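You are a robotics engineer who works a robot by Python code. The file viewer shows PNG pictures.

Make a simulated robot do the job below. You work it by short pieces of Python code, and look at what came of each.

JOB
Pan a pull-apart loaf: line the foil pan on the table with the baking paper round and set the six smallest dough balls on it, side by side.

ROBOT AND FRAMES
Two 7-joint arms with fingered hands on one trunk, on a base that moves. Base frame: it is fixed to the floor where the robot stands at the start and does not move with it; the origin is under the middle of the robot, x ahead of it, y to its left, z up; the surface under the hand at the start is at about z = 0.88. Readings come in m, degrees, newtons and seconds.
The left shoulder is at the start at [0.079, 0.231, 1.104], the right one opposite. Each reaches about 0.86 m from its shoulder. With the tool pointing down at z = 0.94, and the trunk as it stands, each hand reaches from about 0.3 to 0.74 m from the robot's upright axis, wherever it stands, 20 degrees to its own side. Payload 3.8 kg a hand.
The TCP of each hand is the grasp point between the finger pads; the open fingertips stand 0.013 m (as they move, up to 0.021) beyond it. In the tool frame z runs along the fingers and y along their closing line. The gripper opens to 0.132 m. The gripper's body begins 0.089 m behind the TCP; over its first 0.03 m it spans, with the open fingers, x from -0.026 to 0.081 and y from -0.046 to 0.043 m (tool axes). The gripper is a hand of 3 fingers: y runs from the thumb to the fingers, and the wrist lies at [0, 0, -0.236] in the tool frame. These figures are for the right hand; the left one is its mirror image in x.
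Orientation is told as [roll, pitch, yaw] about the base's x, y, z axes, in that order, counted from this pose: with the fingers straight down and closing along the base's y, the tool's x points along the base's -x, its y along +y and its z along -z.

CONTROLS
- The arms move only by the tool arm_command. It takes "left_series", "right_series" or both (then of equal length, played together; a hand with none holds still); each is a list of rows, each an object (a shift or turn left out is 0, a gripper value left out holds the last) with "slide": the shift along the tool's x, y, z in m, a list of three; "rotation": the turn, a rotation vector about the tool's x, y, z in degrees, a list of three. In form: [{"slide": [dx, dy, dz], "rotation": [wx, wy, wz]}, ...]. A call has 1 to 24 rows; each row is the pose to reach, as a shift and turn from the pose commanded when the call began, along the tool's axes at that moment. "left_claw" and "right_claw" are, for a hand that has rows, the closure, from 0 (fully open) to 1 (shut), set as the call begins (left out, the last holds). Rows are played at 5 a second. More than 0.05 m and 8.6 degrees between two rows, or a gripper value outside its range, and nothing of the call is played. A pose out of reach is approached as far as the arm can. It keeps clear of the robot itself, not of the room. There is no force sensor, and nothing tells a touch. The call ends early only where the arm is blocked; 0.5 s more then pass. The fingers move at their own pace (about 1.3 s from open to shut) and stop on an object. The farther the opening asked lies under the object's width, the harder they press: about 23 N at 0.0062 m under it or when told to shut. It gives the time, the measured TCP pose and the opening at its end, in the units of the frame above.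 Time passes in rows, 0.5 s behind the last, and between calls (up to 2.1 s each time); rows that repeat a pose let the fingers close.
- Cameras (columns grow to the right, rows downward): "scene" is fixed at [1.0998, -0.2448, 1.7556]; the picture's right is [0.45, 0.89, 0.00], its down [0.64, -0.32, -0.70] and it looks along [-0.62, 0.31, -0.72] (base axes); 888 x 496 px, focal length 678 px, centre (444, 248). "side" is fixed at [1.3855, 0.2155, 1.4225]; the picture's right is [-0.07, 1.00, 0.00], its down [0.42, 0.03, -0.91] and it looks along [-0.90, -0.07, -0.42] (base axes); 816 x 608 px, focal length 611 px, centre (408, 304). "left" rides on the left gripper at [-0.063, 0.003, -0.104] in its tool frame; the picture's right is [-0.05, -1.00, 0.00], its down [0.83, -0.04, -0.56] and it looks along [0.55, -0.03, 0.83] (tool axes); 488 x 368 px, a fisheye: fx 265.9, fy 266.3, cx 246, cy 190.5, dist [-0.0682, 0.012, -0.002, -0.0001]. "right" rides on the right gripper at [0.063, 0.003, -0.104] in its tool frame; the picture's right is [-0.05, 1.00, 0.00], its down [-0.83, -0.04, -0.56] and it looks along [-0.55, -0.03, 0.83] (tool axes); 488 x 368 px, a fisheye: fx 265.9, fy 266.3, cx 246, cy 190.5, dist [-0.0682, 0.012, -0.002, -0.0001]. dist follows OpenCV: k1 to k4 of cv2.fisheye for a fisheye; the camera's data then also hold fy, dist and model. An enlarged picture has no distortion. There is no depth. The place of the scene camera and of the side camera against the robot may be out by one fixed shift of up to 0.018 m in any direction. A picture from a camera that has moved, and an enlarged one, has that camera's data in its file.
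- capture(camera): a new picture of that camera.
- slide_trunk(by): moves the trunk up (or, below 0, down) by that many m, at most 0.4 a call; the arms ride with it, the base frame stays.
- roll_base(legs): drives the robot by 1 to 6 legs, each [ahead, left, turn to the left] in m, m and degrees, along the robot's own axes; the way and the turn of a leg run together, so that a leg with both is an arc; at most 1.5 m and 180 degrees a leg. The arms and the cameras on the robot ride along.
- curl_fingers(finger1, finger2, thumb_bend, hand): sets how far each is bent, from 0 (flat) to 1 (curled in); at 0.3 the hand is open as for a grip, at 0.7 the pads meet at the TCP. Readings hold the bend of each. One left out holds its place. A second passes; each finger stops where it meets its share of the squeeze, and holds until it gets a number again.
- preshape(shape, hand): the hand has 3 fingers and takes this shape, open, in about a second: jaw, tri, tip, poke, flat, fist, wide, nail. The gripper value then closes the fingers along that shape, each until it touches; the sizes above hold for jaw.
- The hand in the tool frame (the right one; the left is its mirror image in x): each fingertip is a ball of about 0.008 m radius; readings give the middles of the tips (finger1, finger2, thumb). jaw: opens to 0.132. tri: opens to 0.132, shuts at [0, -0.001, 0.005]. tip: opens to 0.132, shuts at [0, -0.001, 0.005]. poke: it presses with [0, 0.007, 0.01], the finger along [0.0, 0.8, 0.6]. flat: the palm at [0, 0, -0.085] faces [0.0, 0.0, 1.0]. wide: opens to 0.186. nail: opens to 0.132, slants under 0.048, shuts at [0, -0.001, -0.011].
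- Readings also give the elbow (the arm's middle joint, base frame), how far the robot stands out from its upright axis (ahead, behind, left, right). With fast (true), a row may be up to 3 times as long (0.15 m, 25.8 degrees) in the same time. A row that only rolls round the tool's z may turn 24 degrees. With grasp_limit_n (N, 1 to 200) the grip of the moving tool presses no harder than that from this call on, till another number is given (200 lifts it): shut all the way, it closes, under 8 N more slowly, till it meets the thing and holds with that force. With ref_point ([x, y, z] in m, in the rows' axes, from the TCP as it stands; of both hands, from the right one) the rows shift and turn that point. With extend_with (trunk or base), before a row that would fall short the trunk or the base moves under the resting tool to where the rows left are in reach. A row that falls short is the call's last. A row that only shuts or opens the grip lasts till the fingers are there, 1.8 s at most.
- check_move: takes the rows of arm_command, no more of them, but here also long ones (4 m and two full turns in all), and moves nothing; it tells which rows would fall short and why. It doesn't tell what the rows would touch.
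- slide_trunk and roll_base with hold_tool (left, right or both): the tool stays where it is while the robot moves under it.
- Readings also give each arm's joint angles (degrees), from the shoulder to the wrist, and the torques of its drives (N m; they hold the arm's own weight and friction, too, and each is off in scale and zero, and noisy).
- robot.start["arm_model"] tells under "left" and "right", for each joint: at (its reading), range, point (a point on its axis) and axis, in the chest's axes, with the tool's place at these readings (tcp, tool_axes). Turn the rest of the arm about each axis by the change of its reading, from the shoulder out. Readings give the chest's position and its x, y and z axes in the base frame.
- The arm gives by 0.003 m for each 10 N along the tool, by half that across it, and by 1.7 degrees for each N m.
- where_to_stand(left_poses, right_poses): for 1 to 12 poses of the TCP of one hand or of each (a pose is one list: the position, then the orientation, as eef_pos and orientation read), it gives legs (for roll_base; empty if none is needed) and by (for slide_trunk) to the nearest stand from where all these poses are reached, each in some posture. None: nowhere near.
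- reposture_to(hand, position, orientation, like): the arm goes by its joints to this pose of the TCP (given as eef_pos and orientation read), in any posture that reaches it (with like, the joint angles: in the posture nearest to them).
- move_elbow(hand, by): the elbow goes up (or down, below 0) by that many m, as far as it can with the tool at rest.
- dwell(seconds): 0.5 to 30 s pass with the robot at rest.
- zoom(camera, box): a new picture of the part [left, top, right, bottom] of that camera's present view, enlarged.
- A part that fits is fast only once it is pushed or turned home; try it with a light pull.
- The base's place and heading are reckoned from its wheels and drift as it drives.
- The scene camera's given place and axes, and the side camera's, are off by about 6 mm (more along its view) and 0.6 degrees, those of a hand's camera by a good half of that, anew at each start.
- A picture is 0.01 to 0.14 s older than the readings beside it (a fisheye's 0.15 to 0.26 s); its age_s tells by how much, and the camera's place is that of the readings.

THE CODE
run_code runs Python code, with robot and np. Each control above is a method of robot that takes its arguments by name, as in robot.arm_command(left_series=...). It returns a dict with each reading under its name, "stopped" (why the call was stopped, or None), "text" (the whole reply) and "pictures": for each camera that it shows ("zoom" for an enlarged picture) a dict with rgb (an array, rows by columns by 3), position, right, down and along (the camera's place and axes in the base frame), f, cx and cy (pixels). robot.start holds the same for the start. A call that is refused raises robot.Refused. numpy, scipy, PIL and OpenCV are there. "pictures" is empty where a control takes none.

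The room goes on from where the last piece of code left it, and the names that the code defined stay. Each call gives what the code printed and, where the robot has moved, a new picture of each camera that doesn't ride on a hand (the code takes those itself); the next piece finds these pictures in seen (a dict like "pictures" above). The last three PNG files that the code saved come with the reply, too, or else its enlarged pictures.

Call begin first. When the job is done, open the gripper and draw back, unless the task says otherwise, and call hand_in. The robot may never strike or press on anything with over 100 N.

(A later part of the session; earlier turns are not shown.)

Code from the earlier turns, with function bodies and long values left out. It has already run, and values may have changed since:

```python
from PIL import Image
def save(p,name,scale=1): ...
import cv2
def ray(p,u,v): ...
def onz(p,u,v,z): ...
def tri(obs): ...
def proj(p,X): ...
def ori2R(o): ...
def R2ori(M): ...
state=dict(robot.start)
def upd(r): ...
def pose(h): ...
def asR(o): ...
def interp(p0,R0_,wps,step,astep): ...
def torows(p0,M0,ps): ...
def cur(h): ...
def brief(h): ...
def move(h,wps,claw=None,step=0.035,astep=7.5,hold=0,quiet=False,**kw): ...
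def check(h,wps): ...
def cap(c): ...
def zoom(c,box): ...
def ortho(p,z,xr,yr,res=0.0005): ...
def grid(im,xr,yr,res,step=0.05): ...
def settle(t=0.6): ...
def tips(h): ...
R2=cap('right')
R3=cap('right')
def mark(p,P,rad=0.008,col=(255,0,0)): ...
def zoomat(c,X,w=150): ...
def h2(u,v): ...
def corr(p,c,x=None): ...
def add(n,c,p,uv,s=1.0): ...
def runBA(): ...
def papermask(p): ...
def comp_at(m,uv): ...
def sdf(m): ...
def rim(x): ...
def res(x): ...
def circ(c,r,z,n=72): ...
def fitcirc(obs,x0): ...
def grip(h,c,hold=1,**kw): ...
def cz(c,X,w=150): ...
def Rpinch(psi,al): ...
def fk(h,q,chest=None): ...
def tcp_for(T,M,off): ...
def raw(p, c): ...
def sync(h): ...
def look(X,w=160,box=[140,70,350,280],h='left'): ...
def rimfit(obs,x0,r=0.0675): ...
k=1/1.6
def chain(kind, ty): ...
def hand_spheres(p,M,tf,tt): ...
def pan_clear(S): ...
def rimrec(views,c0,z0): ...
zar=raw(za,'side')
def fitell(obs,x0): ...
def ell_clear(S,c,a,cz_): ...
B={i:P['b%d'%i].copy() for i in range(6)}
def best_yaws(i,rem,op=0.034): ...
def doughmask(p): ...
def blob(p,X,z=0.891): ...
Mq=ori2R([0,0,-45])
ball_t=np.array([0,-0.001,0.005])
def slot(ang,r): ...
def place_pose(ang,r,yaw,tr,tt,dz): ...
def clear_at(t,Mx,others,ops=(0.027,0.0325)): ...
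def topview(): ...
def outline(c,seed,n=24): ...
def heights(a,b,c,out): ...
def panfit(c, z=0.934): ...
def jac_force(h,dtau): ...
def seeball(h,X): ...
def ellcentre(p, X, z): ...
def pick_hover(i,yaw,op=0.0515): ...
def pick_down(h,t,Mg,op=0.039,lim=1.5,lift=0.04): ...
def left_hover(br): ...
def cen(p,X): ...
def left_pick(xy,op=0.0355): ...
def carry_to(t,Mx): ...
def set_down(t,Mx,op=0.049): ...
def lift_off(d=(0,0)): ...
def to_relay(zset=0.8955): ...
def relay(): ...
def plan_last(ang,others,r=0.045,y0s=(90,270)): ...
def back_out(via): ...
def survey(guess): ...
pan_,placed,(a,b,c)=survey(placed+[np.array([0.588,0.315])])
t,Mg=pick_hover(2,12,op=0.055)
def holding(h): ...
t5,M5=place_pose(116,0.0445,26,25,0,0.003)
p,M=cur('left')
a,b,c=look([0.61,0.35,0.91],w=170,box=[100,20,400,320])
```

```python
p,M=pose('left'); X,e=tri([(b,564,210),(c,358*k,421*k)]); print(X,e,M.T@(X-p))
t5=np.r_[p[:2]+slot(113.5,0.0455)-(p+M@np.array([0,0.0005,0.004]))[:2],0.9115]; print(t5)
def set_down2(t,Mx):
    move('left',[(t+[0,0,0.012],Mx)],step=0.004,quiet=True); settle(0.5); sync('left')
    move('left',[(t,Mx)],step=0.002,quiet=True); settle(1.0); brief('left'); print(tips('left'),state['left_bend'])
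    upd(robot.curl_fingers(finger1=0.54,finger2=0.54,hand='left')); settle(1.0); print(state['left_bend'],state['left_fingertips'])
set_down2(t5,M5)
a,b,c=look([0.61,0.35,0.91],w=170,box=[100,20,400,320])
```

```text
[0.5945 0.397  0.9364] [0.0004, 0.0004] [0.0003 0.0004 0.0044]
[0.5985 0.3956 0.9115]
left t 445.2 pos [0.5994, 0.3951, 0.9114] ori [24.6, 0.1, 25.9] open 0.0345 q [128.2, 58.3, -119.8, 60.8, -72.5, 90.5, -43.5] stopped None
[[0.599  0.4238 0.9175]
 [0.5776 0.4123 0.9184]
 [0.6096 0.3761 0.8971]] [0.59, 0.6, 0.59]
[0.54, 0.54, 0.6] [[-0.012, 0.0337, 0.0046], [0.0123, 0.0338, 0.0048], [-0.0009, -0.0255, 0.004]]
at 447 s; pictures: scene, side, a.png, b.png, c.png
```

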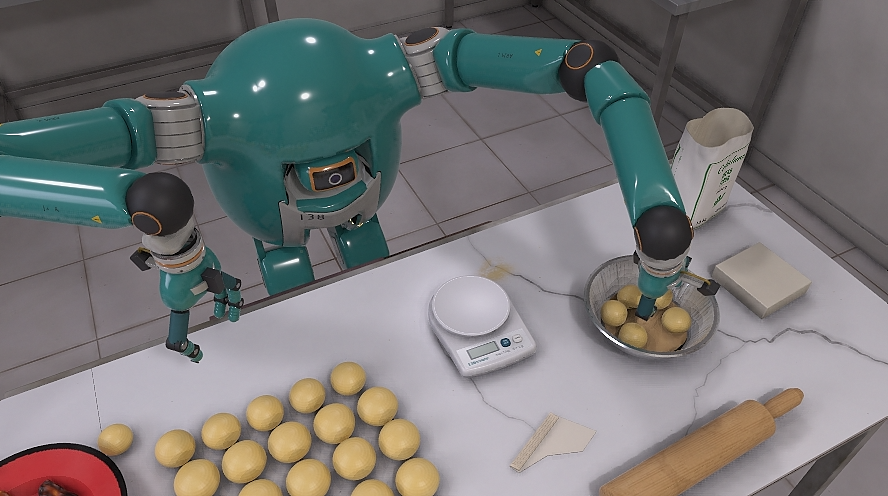

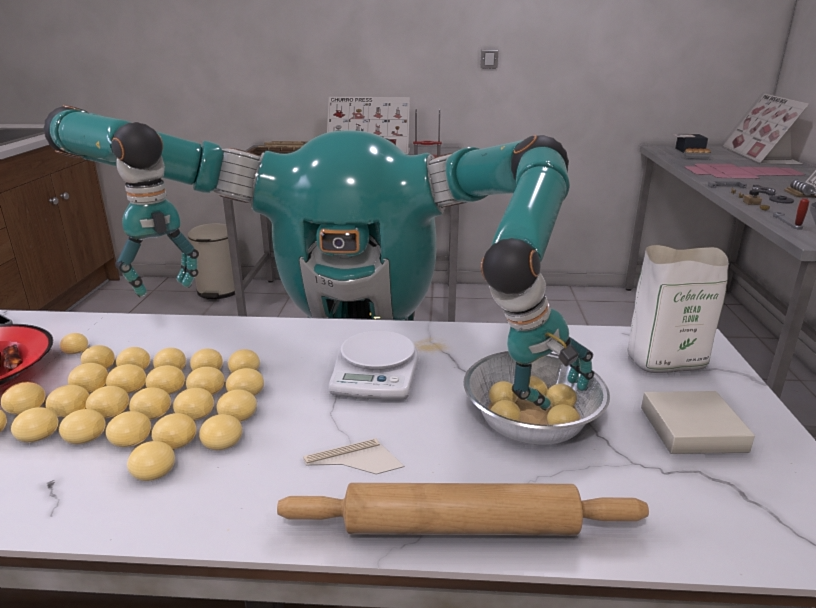

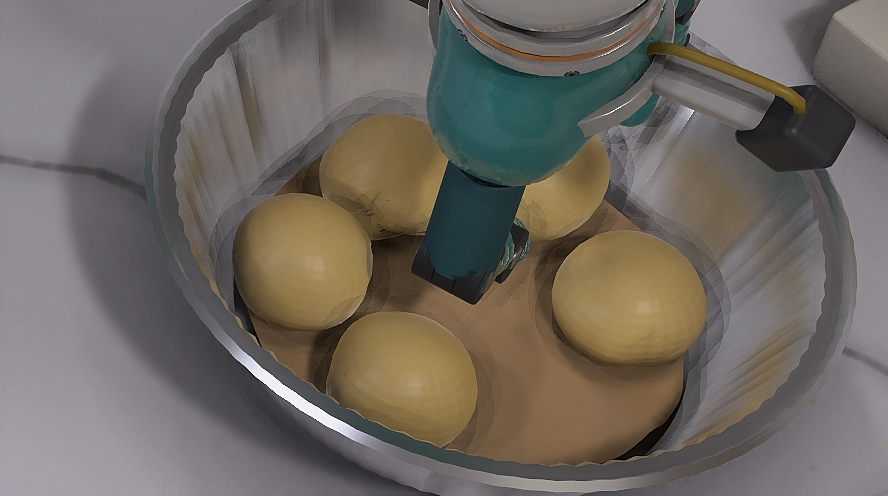

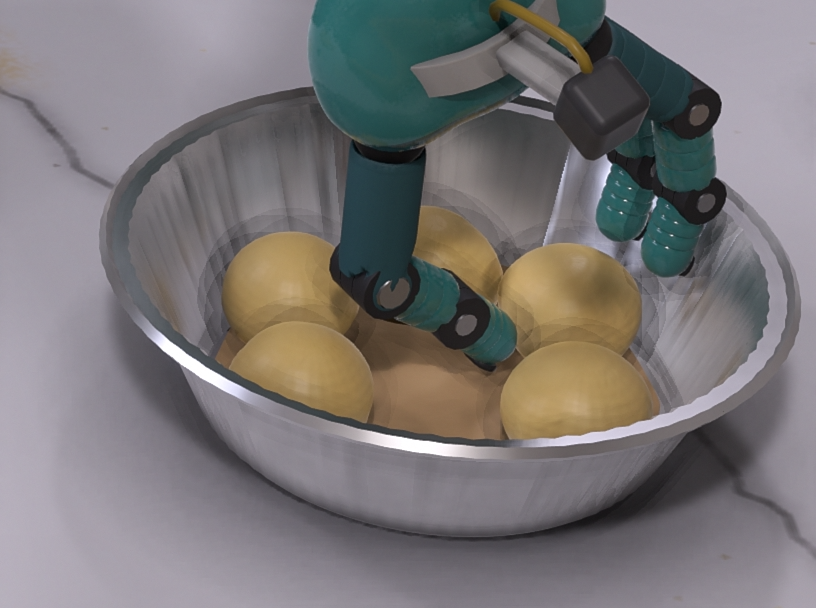

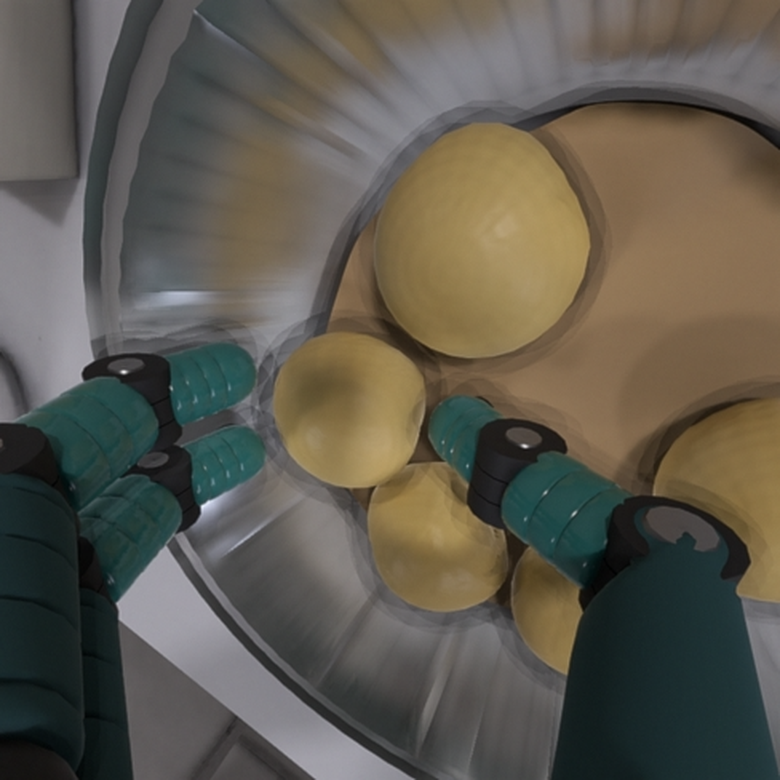

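```python
p,M=cur('left')
move('left',[(p-0.004*M[:,2],M),(p-0.03*M[:,2],M)],step=0.004,quiet=True)
move('left',[(p+[0,0,0.045]-0.03*M[:,2],M)],step=0.012,quiet=True)
pan_,placed,(a,b,c)=survey(placed+[slot(113,0.05)])
t,Mg=pick_hover(0,-42,op=0.053); brief('right')
```

```text
pan [0.6159 0.3584 0.1035]
(array([0.574 , 0.3603]), 56, 0.97) 0.042 177
(array([0.6372, 0.3167]), 60, 0.46) 0.0468 -63
(array([0.6419, 0.3977]), 60, 0.35) 0.0471 57
(array([0.5869, 0.3174]), 60, 0.37) 0.0502 -125
(array([0.5906, 0.4034]), 56, 0.46) 0.0517 119
ball 0 [ 0.4612 -0.4376  0.8894] (array([ 0.4624, -0.4375]), 60, 0.27) 0.0531
right t 458.4 pos [0.4624, -0.4366, 0.9303] ori [-0.1, -0.2, -41.7] open 0.0531 q [119.2, 102.1, -95.0, 102.5, 104.7, -83.9, -24.3] stopped None
at 458 s; pictures: scene, side, c.png, b.png, a.png
```

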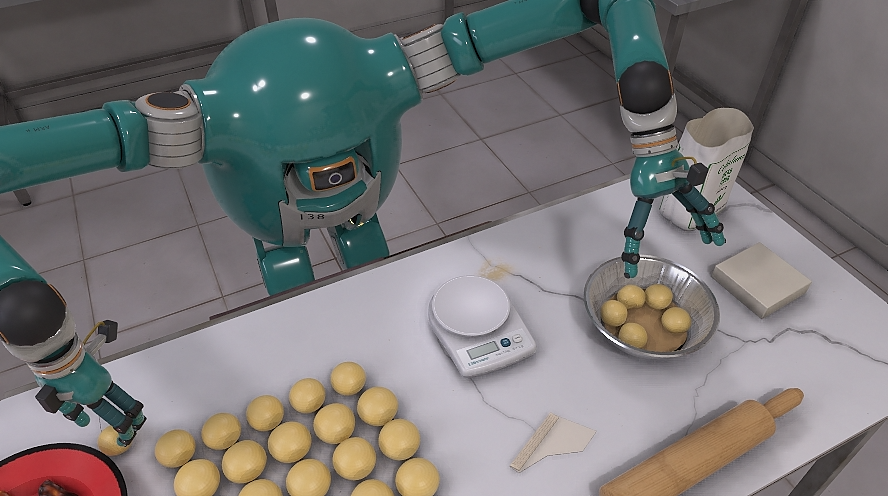

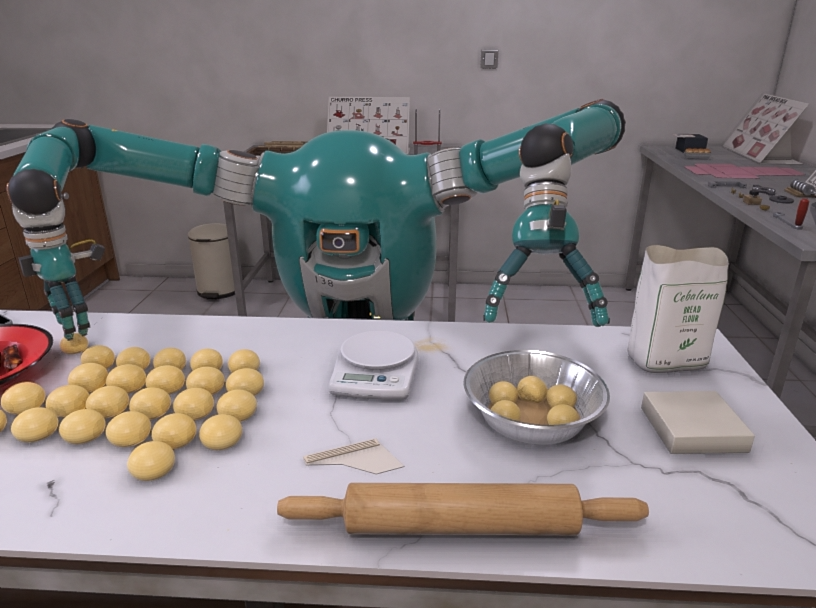

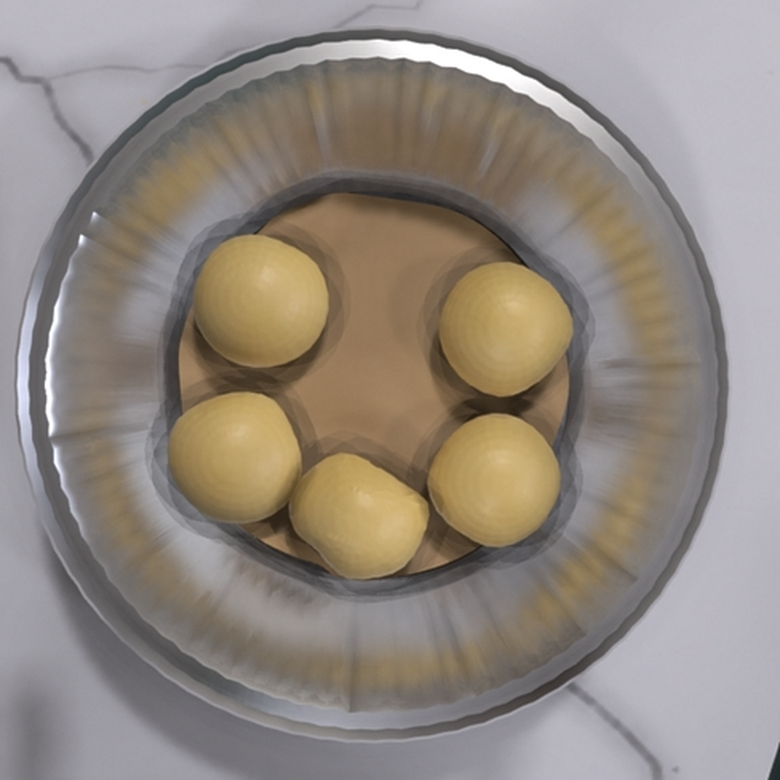

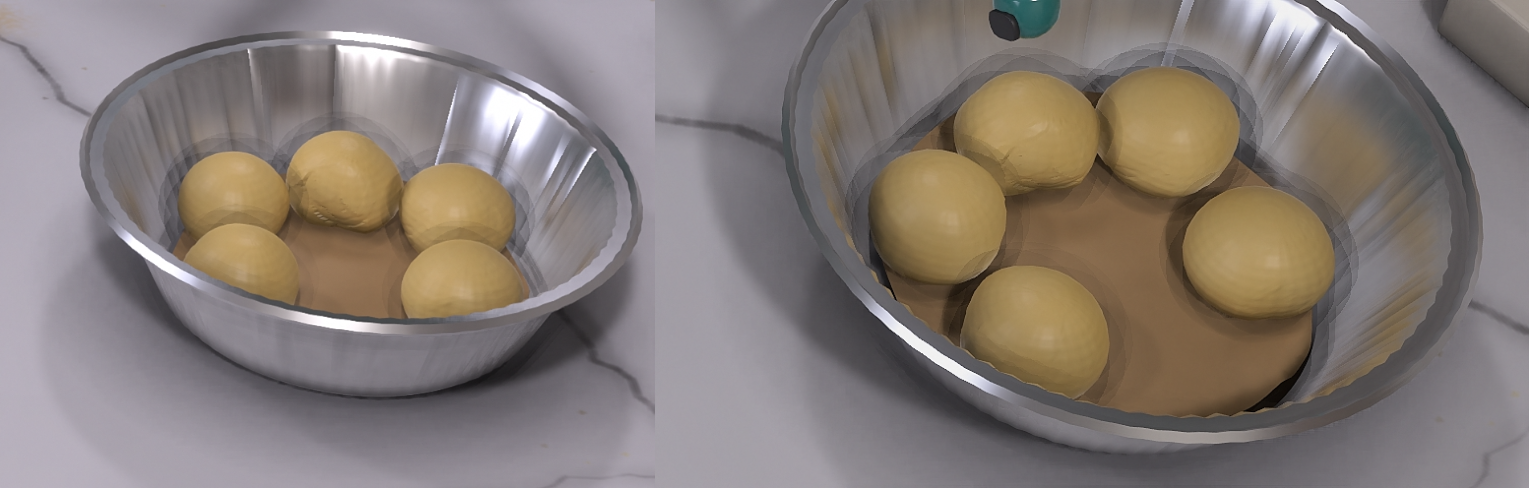

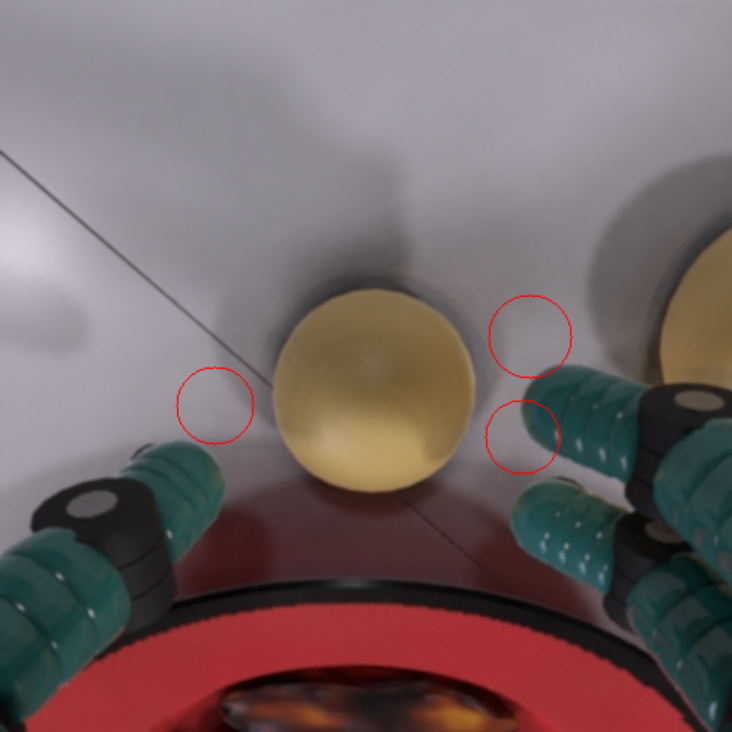

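```python
cc=seeball('right',B[0])
plate=fitcirc([(cc,[(355/1.5,580/1.5),(200/1.5,595/1.5),(520/1.5,592/1.5)]),(corr(R2,'right'),[h2(320,141),h2(490,330),h2(335,486),h2(160,290),h2(440,195)]),(corr(R3,'right'),[h2(165,297),h2(357,470),h2(83,390),h2(270,551)]),(corr(zar,'side'),[(115,297),(60,222),(70,390)])],[0.56,-0.55,0.12,0.92])
Mg_=Mg; tt_=np.r_[t[:2],0.8945]
S=hand_spheres(tt_,Mg,0.035,0.035); C=circ(plate,plate[2],plate[3],720)
dd=np.linalg.norm(S[:,None,:2]-C[None,:,:2],axis=2).min(1)-S[:,3]; print('horizontal clearance',dd.min(),'ball',np.linalg.norm(C[:,:2]-t[:2],axis=1).min()-0.0225)
```

```text
[ 0.5611 -0.5432  0.1156  0.9171] [1.9 1.2 1.5 0.3 0.6 1.1 0.3 0.9 0.6 0.5 0.3 2.2 0.5 0.2 0.2]
horizontal clearance 0.014618872043355484 ball 0.006937565752906931
at 458 s; pictures: 635_zoom.png
```

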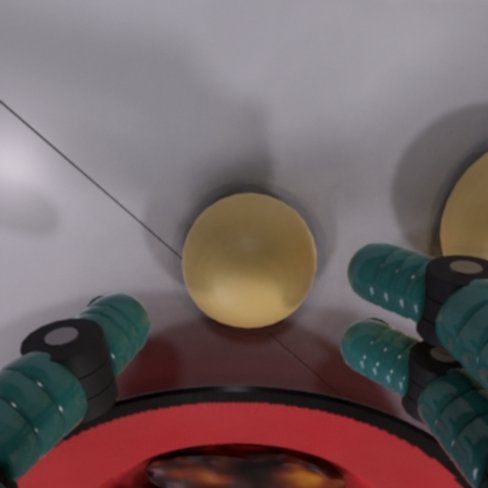

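```python
PAN=np.array([0.6159,0.358])
t[2]=0.8945
pick_down('right',t,Mg,op=0.0345,lim=2,lift=0.04)
a,b,c=look(B[0]+[0,0,0.03],w=150,box=[156,100,336,280],h='right')
```

```text
right t 460.8 pos [0.4621, -0.4381, 0.8949] ori [-0.1, -0.2, -42.2] open 0.0531 q [115.0, 101.5, -96.3, 103.6, 103.1, -78.4, -23.5] stopped None
closed 0.0332 [[0.0117, 0.0266, 0.0056], [-0.0114, 0.0243, 0.0054], [-0.0005, -0.0257, 0.0042]]
lifted 0.0328
at 466 s; pictures: scene, side, a.png, b.png, c.png
```

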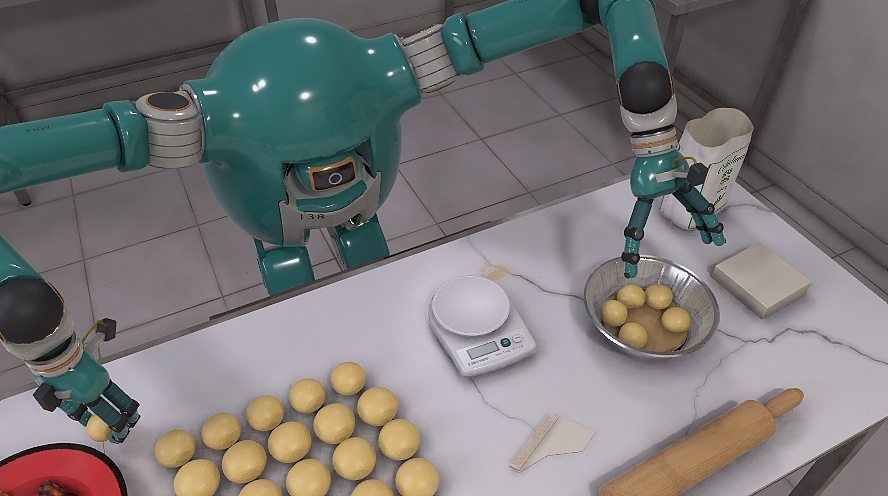

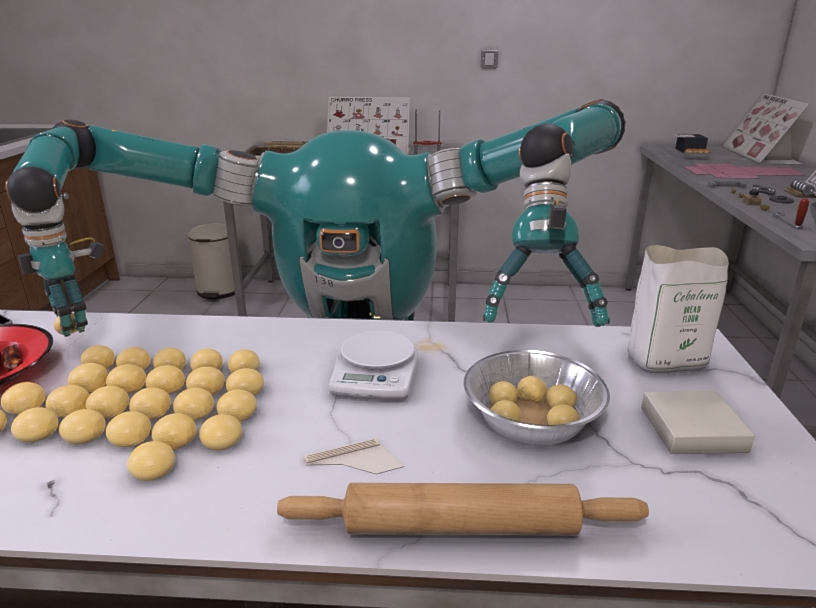

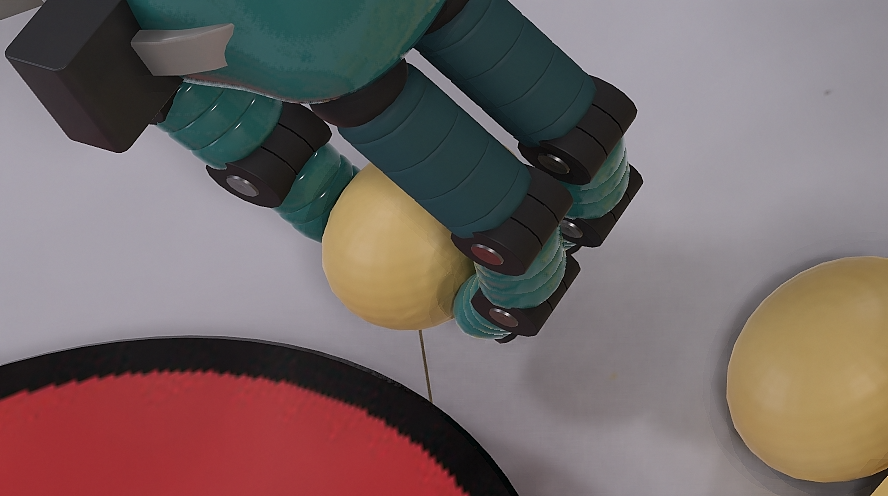

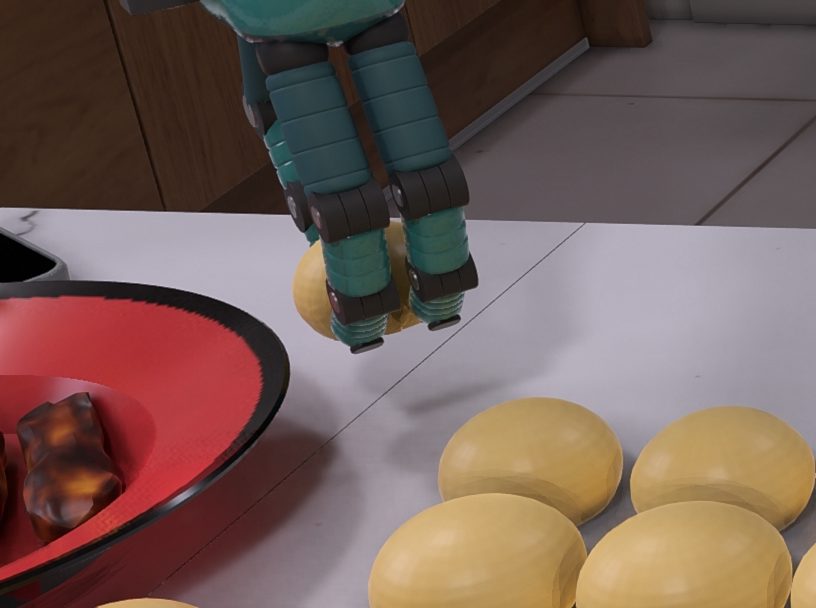

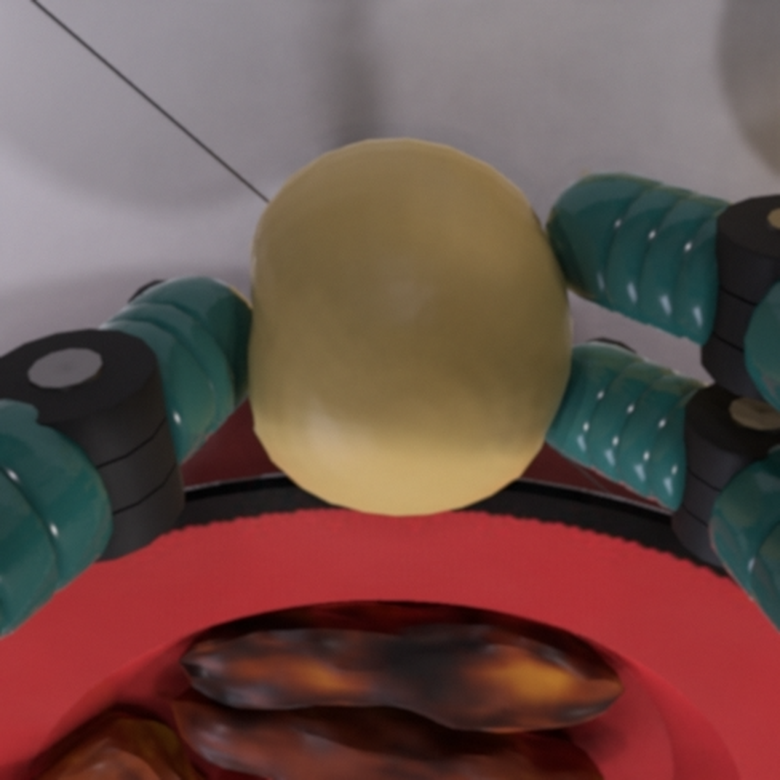

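```python
relay(); holding('left')
t6,M6=place_pose(-2.8,0.043,-90,25,0,0.003); t6[2]=0.9115; print(t6,clear_at(t6,M6,placed,ops=(0.025,0.034)),[np.linalg.norm(slot(-2.8,0.043)-q) for q in placed])
check('left',[([0.42,-0.05,0.99],Mq),(t6+[-0.02,0,0.08],ori2R([10,0,-70])),(t6+[0,0,0.06],M6),(t6,M6),(t6-0.03*M6[:,2],M6),(t6-0.03*M6[:,2]+[0,0,0.045],M6)])
```

```text
carry 0.0325
right t 477.1 pos [0.4183, -0.0492, 0.8953] ori [0.1, 0.1, 44.8] open 0.0325 q [122.7, 51.8, -87.4, 114.5, 101.0, -78.2, -47.5] stopped None
right sees (array([ 0.4182, -0.0493]), (47.0, 39.1, 39))
left sees (array([ 0.4169, -0.0459]), (45.4, 42.9, 48))
left t 489.9 pos [0.4171, -0.0477, 0.8964] ori [-0.2, -0.2, -45.0] open 0.0596 q [139.3, 34.2, -102.7, 101.6, -65.8, 65.1, -48.3] stopped None
closed 0.0345 [[-0.0116, 0.0265, 0.0053], [0.0116, 0.0253, 0.0055], [0.0004, -0.0254, 0.0038]]
lifted 0.034
holding left True (array([ 0.4164, -0.0459]), (39.9, 49.5, 37))
[0.6576 0.356  0.9115] (np.float64(0.002569748696642957), np.float64(0.0032947904424145153)) [np.float64(0.08500216752594705), np.float64(0.04473355988499622), np.float64(0.04507932589245334), np.float64(0.08156353646161191), np.float64(0.08316611538712126)]
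every row is in reach
left fingertips at the last pose, as now bent (base frame): [[0.669, 0.346, 0.99], [0.669, 0.37, 0.989], [0.622, 0.357, 0.969]]
at 495 s; pictures: scene, side, a.png, b.png
```

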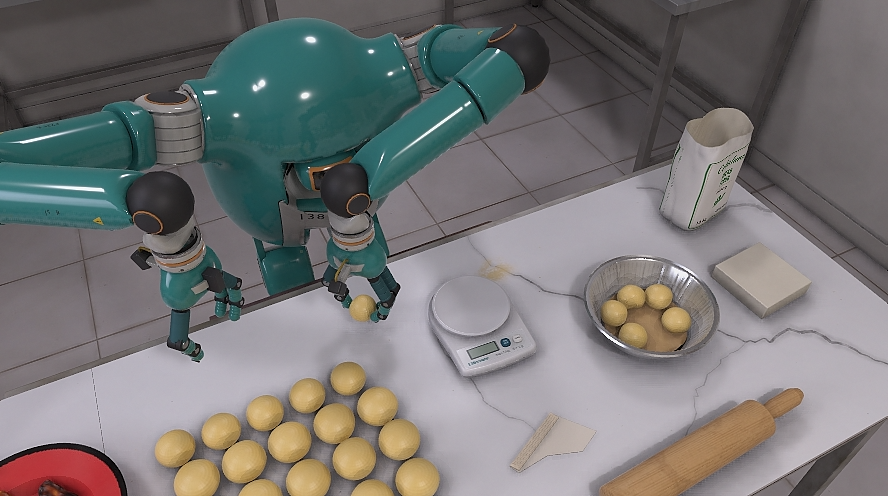

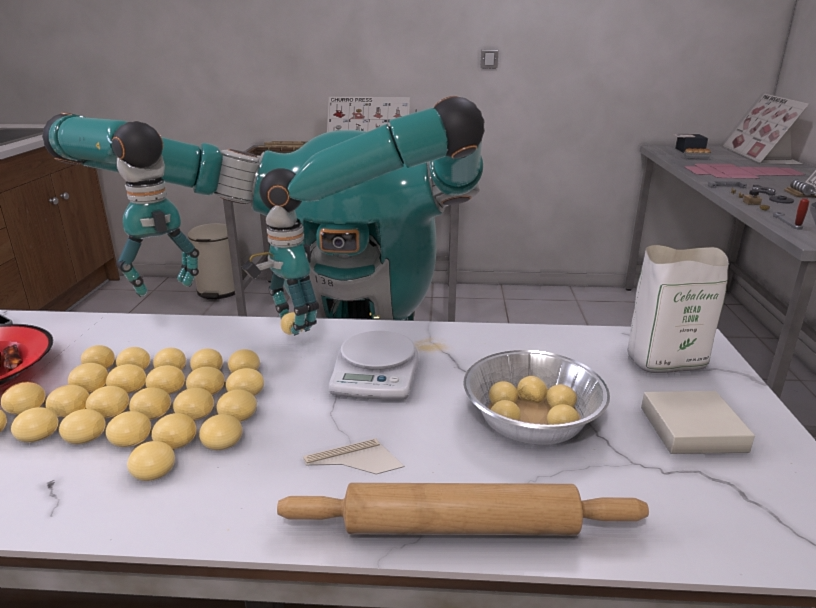

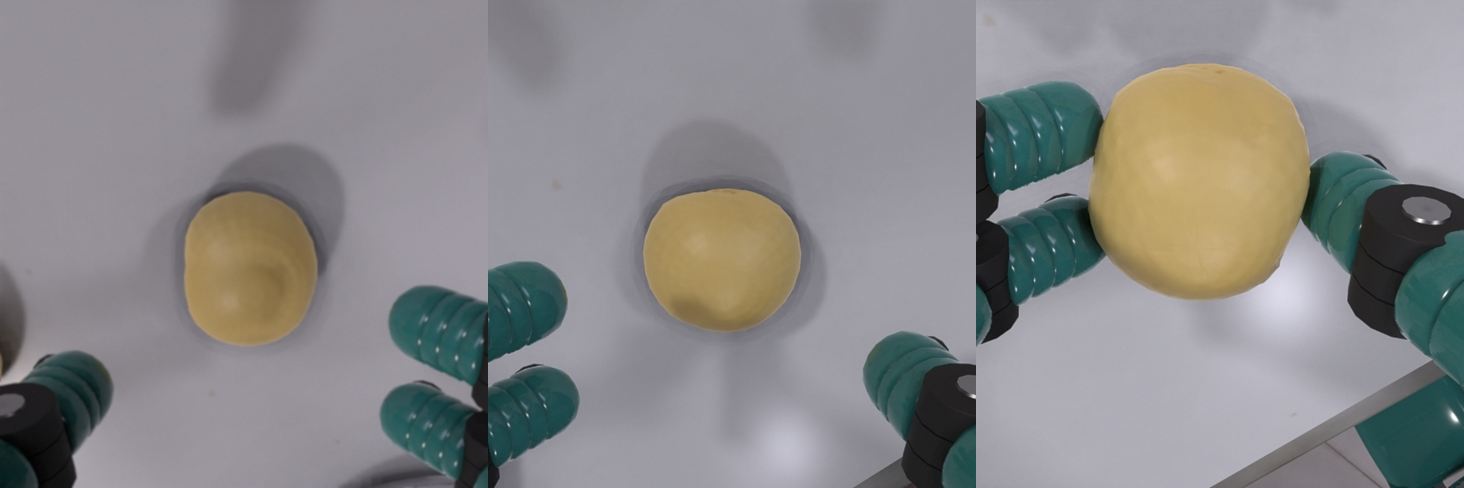

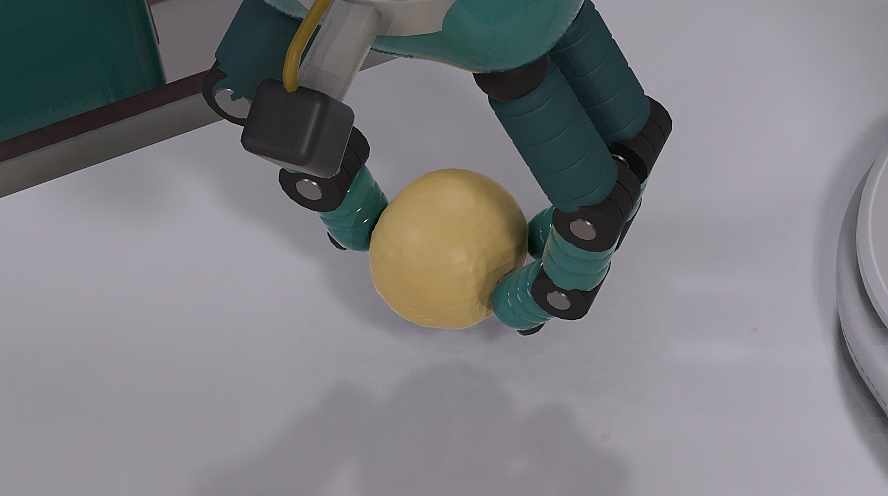

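```python
p,M=cur('left')
move('left',[(np.r_[p[:2],0.99],M)],step=0.012,quiet=True)
move('left',[(t6+[-0.02,0,0.08],ori2R([10,0,-70])),(t6+[0,0,0.06],M6)],step=0.015,astep=4); settle(0.6); sync('left')
move('left',[(t6+[0,0,0.03],M6)],step=0.006); settle(0.6); sync('left'); print(state['left_elbow'])
a,b,c=look([0.61,0.35,0.91],w=170,box=[100,20,400,320])
```

```text
left t 505.3 pos [0.6564, 0.3565, 0.9721] ori [25.2, -1.2, -90.0] open 0.0341 q [127.6, 81.4, -102.3, 85.1, -81.5, 60.8, -149.6] stopped None
left t 507.5 pos [0.6574, 0.3551, 0.941] ori [24.7, -1.2, -90.6] open 0.0341 q [124.2, 80.6, -102.7, 85.7, -83.0, 57.4, -148.7] stopped None
[0.2818, 0.4721, 1.1978]
at 508 s; pictures: scene, side, a.png, b.png, c.png
```

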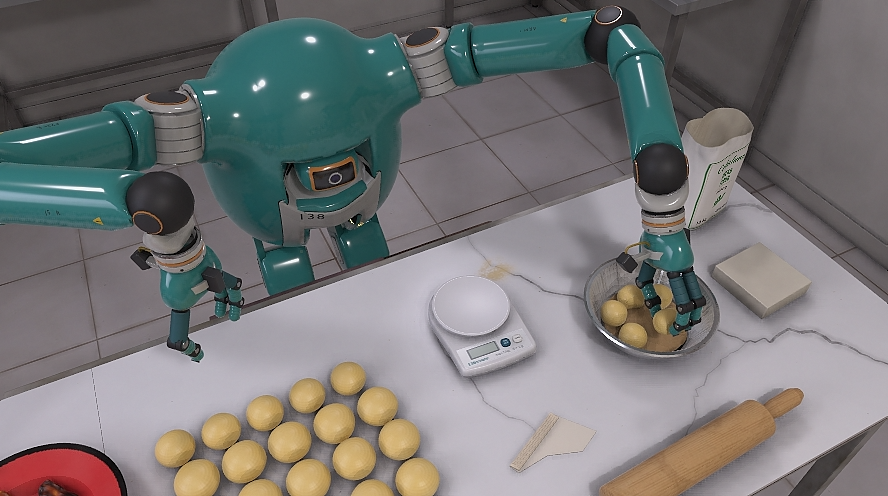

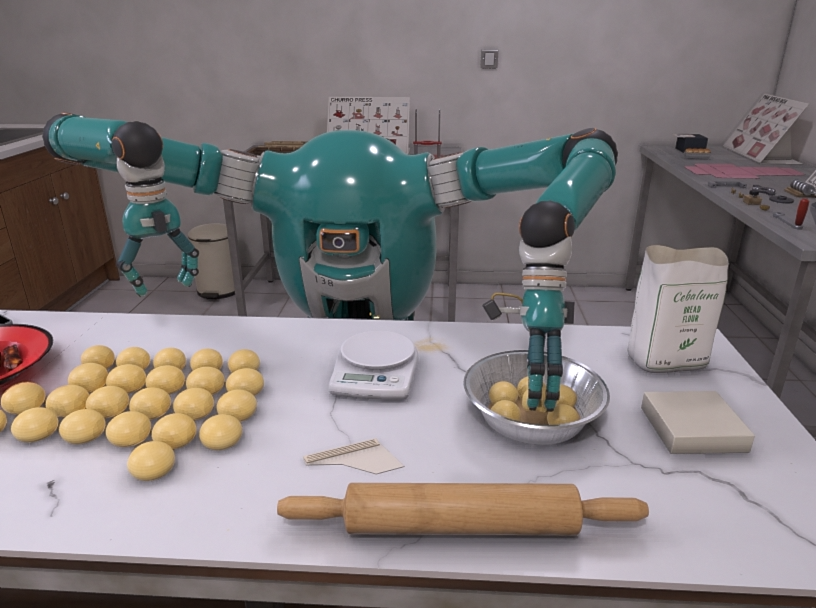

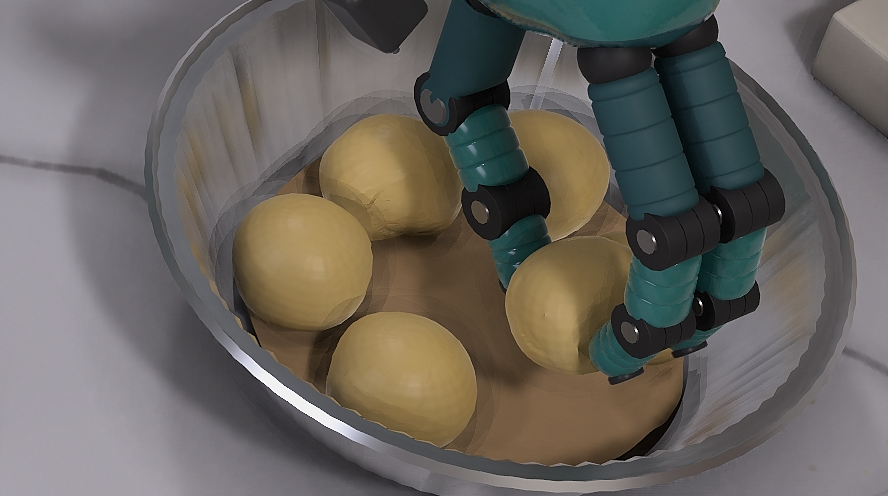

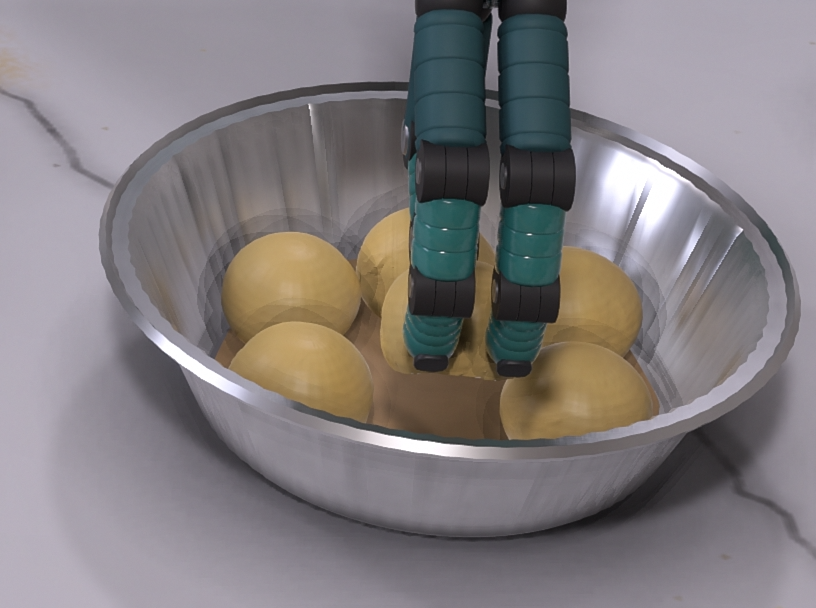

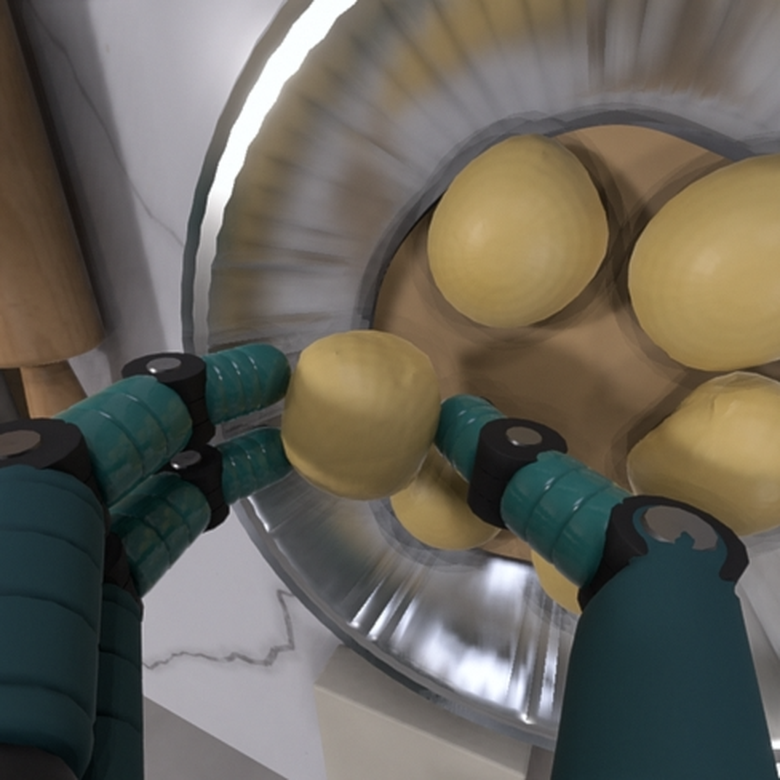

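```python
t6b=t6+[0,0.001,0]
set_down2(t6b,M6)
a,b,c=look([0.61,0.35,0.91],w=170,box=[100,20,400,320])
```

```text
left t 512.5 pos [0.6578, 0.3561, 0.911] ori [24.9, -1.1, -89.9] open 0.0341 q [121.0, 79.8, -103.1, 86.0, -84.9, 54.0, -146.8] stopped None
[[0.6841 0.3447 0.9176]
 [0.683  0.3679 0.9164]
 [0.6364 0.3562 0.8969]] [0.59, 0.59, 0.6]
[0.54, 0.55, 0.6] [[-0.0124, 0.0333, 0.0053], [0.011, 0.0321, 0.0048], [0.0004, -0.0254, 0.0038]]
at 515 s; pictures: scene, side, a.png, b.png, c.png
```

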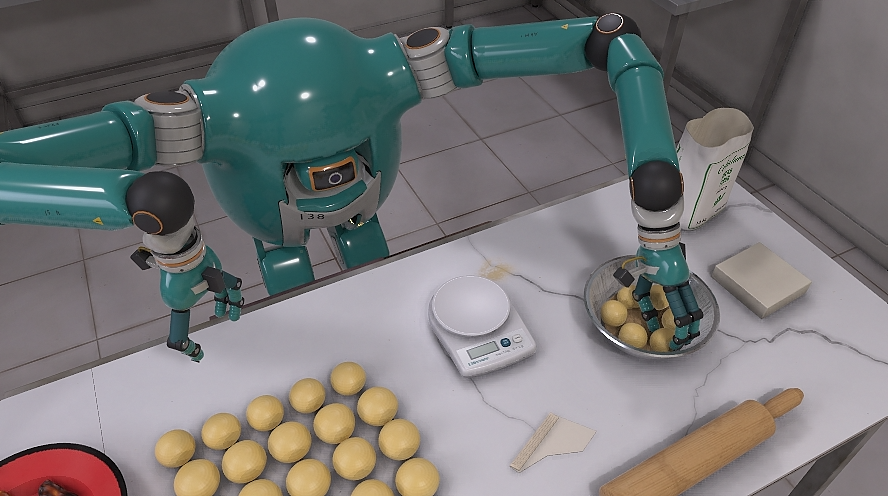

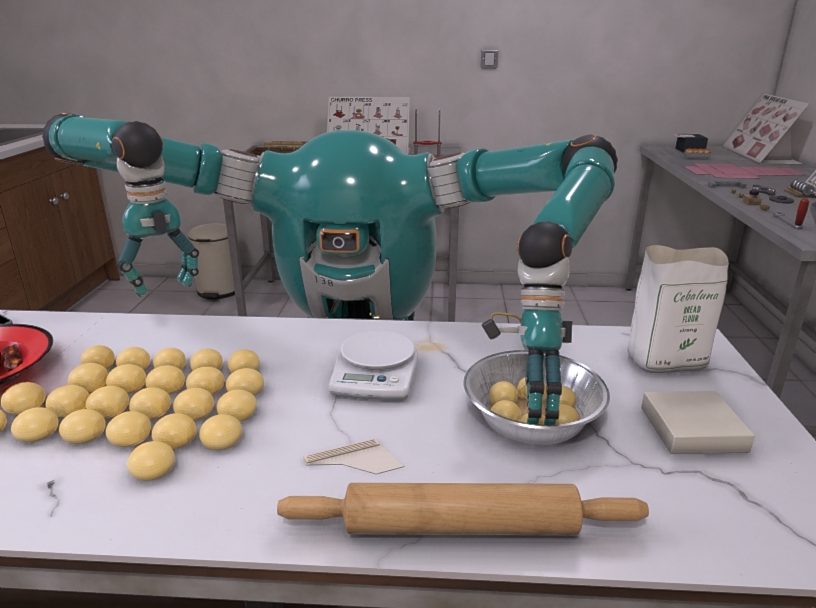

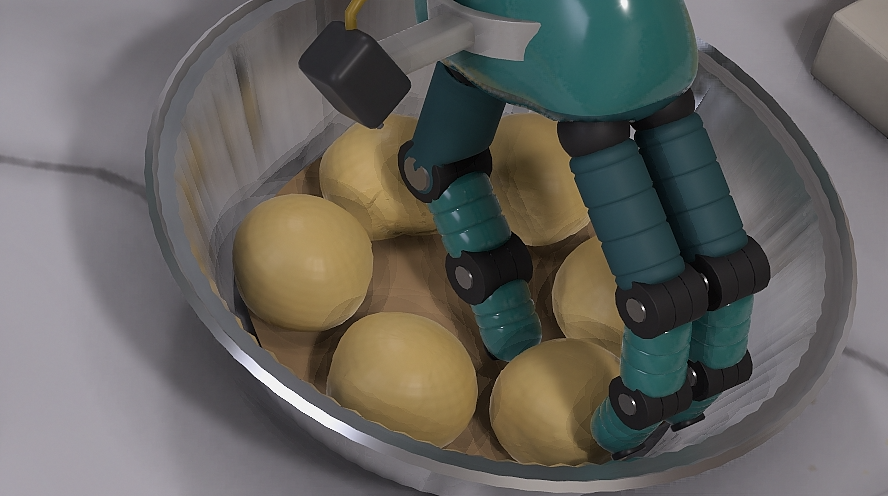

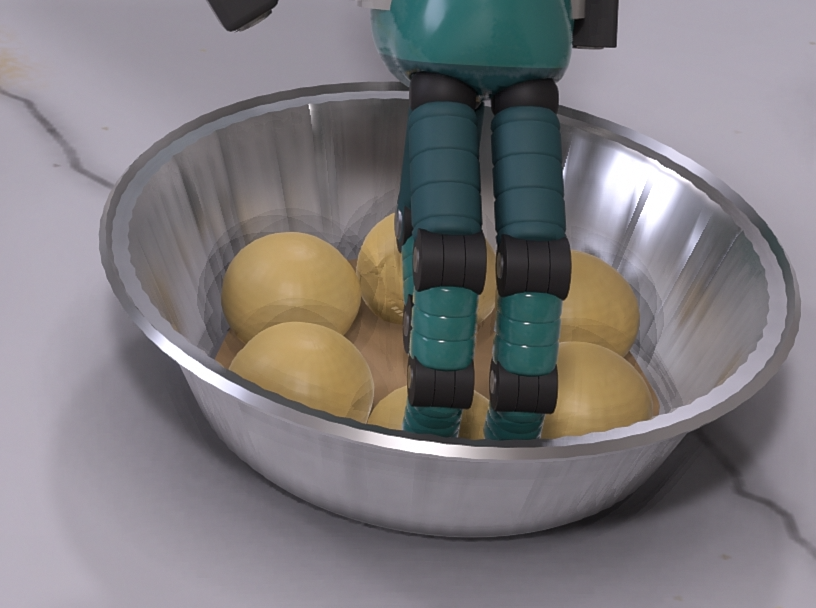

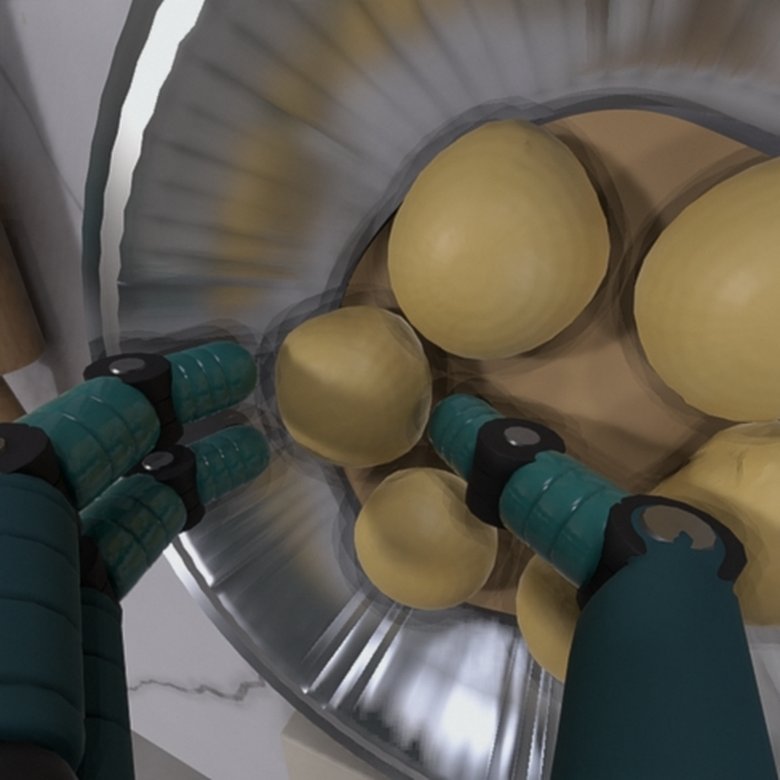

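```python
p,M=cur('left')
move('left',[(p-0.004*M[:,2],M),(p-0.03*M[:,2],M)],step=0.004,quiet=True)
move('left',[(p+[0,0,0.045]-0.03*M[:,2],M)],step=0.012,quiet=True)
move('left',[([0.63,0.355,1.02],[0,-10,-45])],step=0.02,astep=7,quiet=True)
pan_,placed,(a,b,c)=survey(placed+[slot(-5,0.05)])
order=np.argsort([np.arctan2(*(q-pan_)[::-1]) for q in placed]); ring=[placed[i] for i in order]
print('spacings',[round(float(np.linalg.norm(ring[i]-ring[i-1])),4) for i in range(6)])
save(a,'a.png')
```

```text
pan [0.6178 0.3577 0.1026]
(array([0.5763, 0.3597]), 55, 1.04) 0.0416 177
(array([0.6392, 0.3163]), 60, 0.43) 0.0466 -63
(array([0.6437, 0.3968]), 60, 0.23) 0.0469 57
(array([0.5892, 0.317 ]), 60, 0.51) 0.0498 -125
(array([0.5929, 0.4014]), 55, 0.64) 0.0503 120
(array([0.6688, 0.3537]), 60, 0.4) 0.0511 -4
spacings [0.0446, 0.05, 0.0478, 0.0499, 0.051, 0.0449]
at 523 s; pictures: scene, side, c.png, b.png, a.png
```

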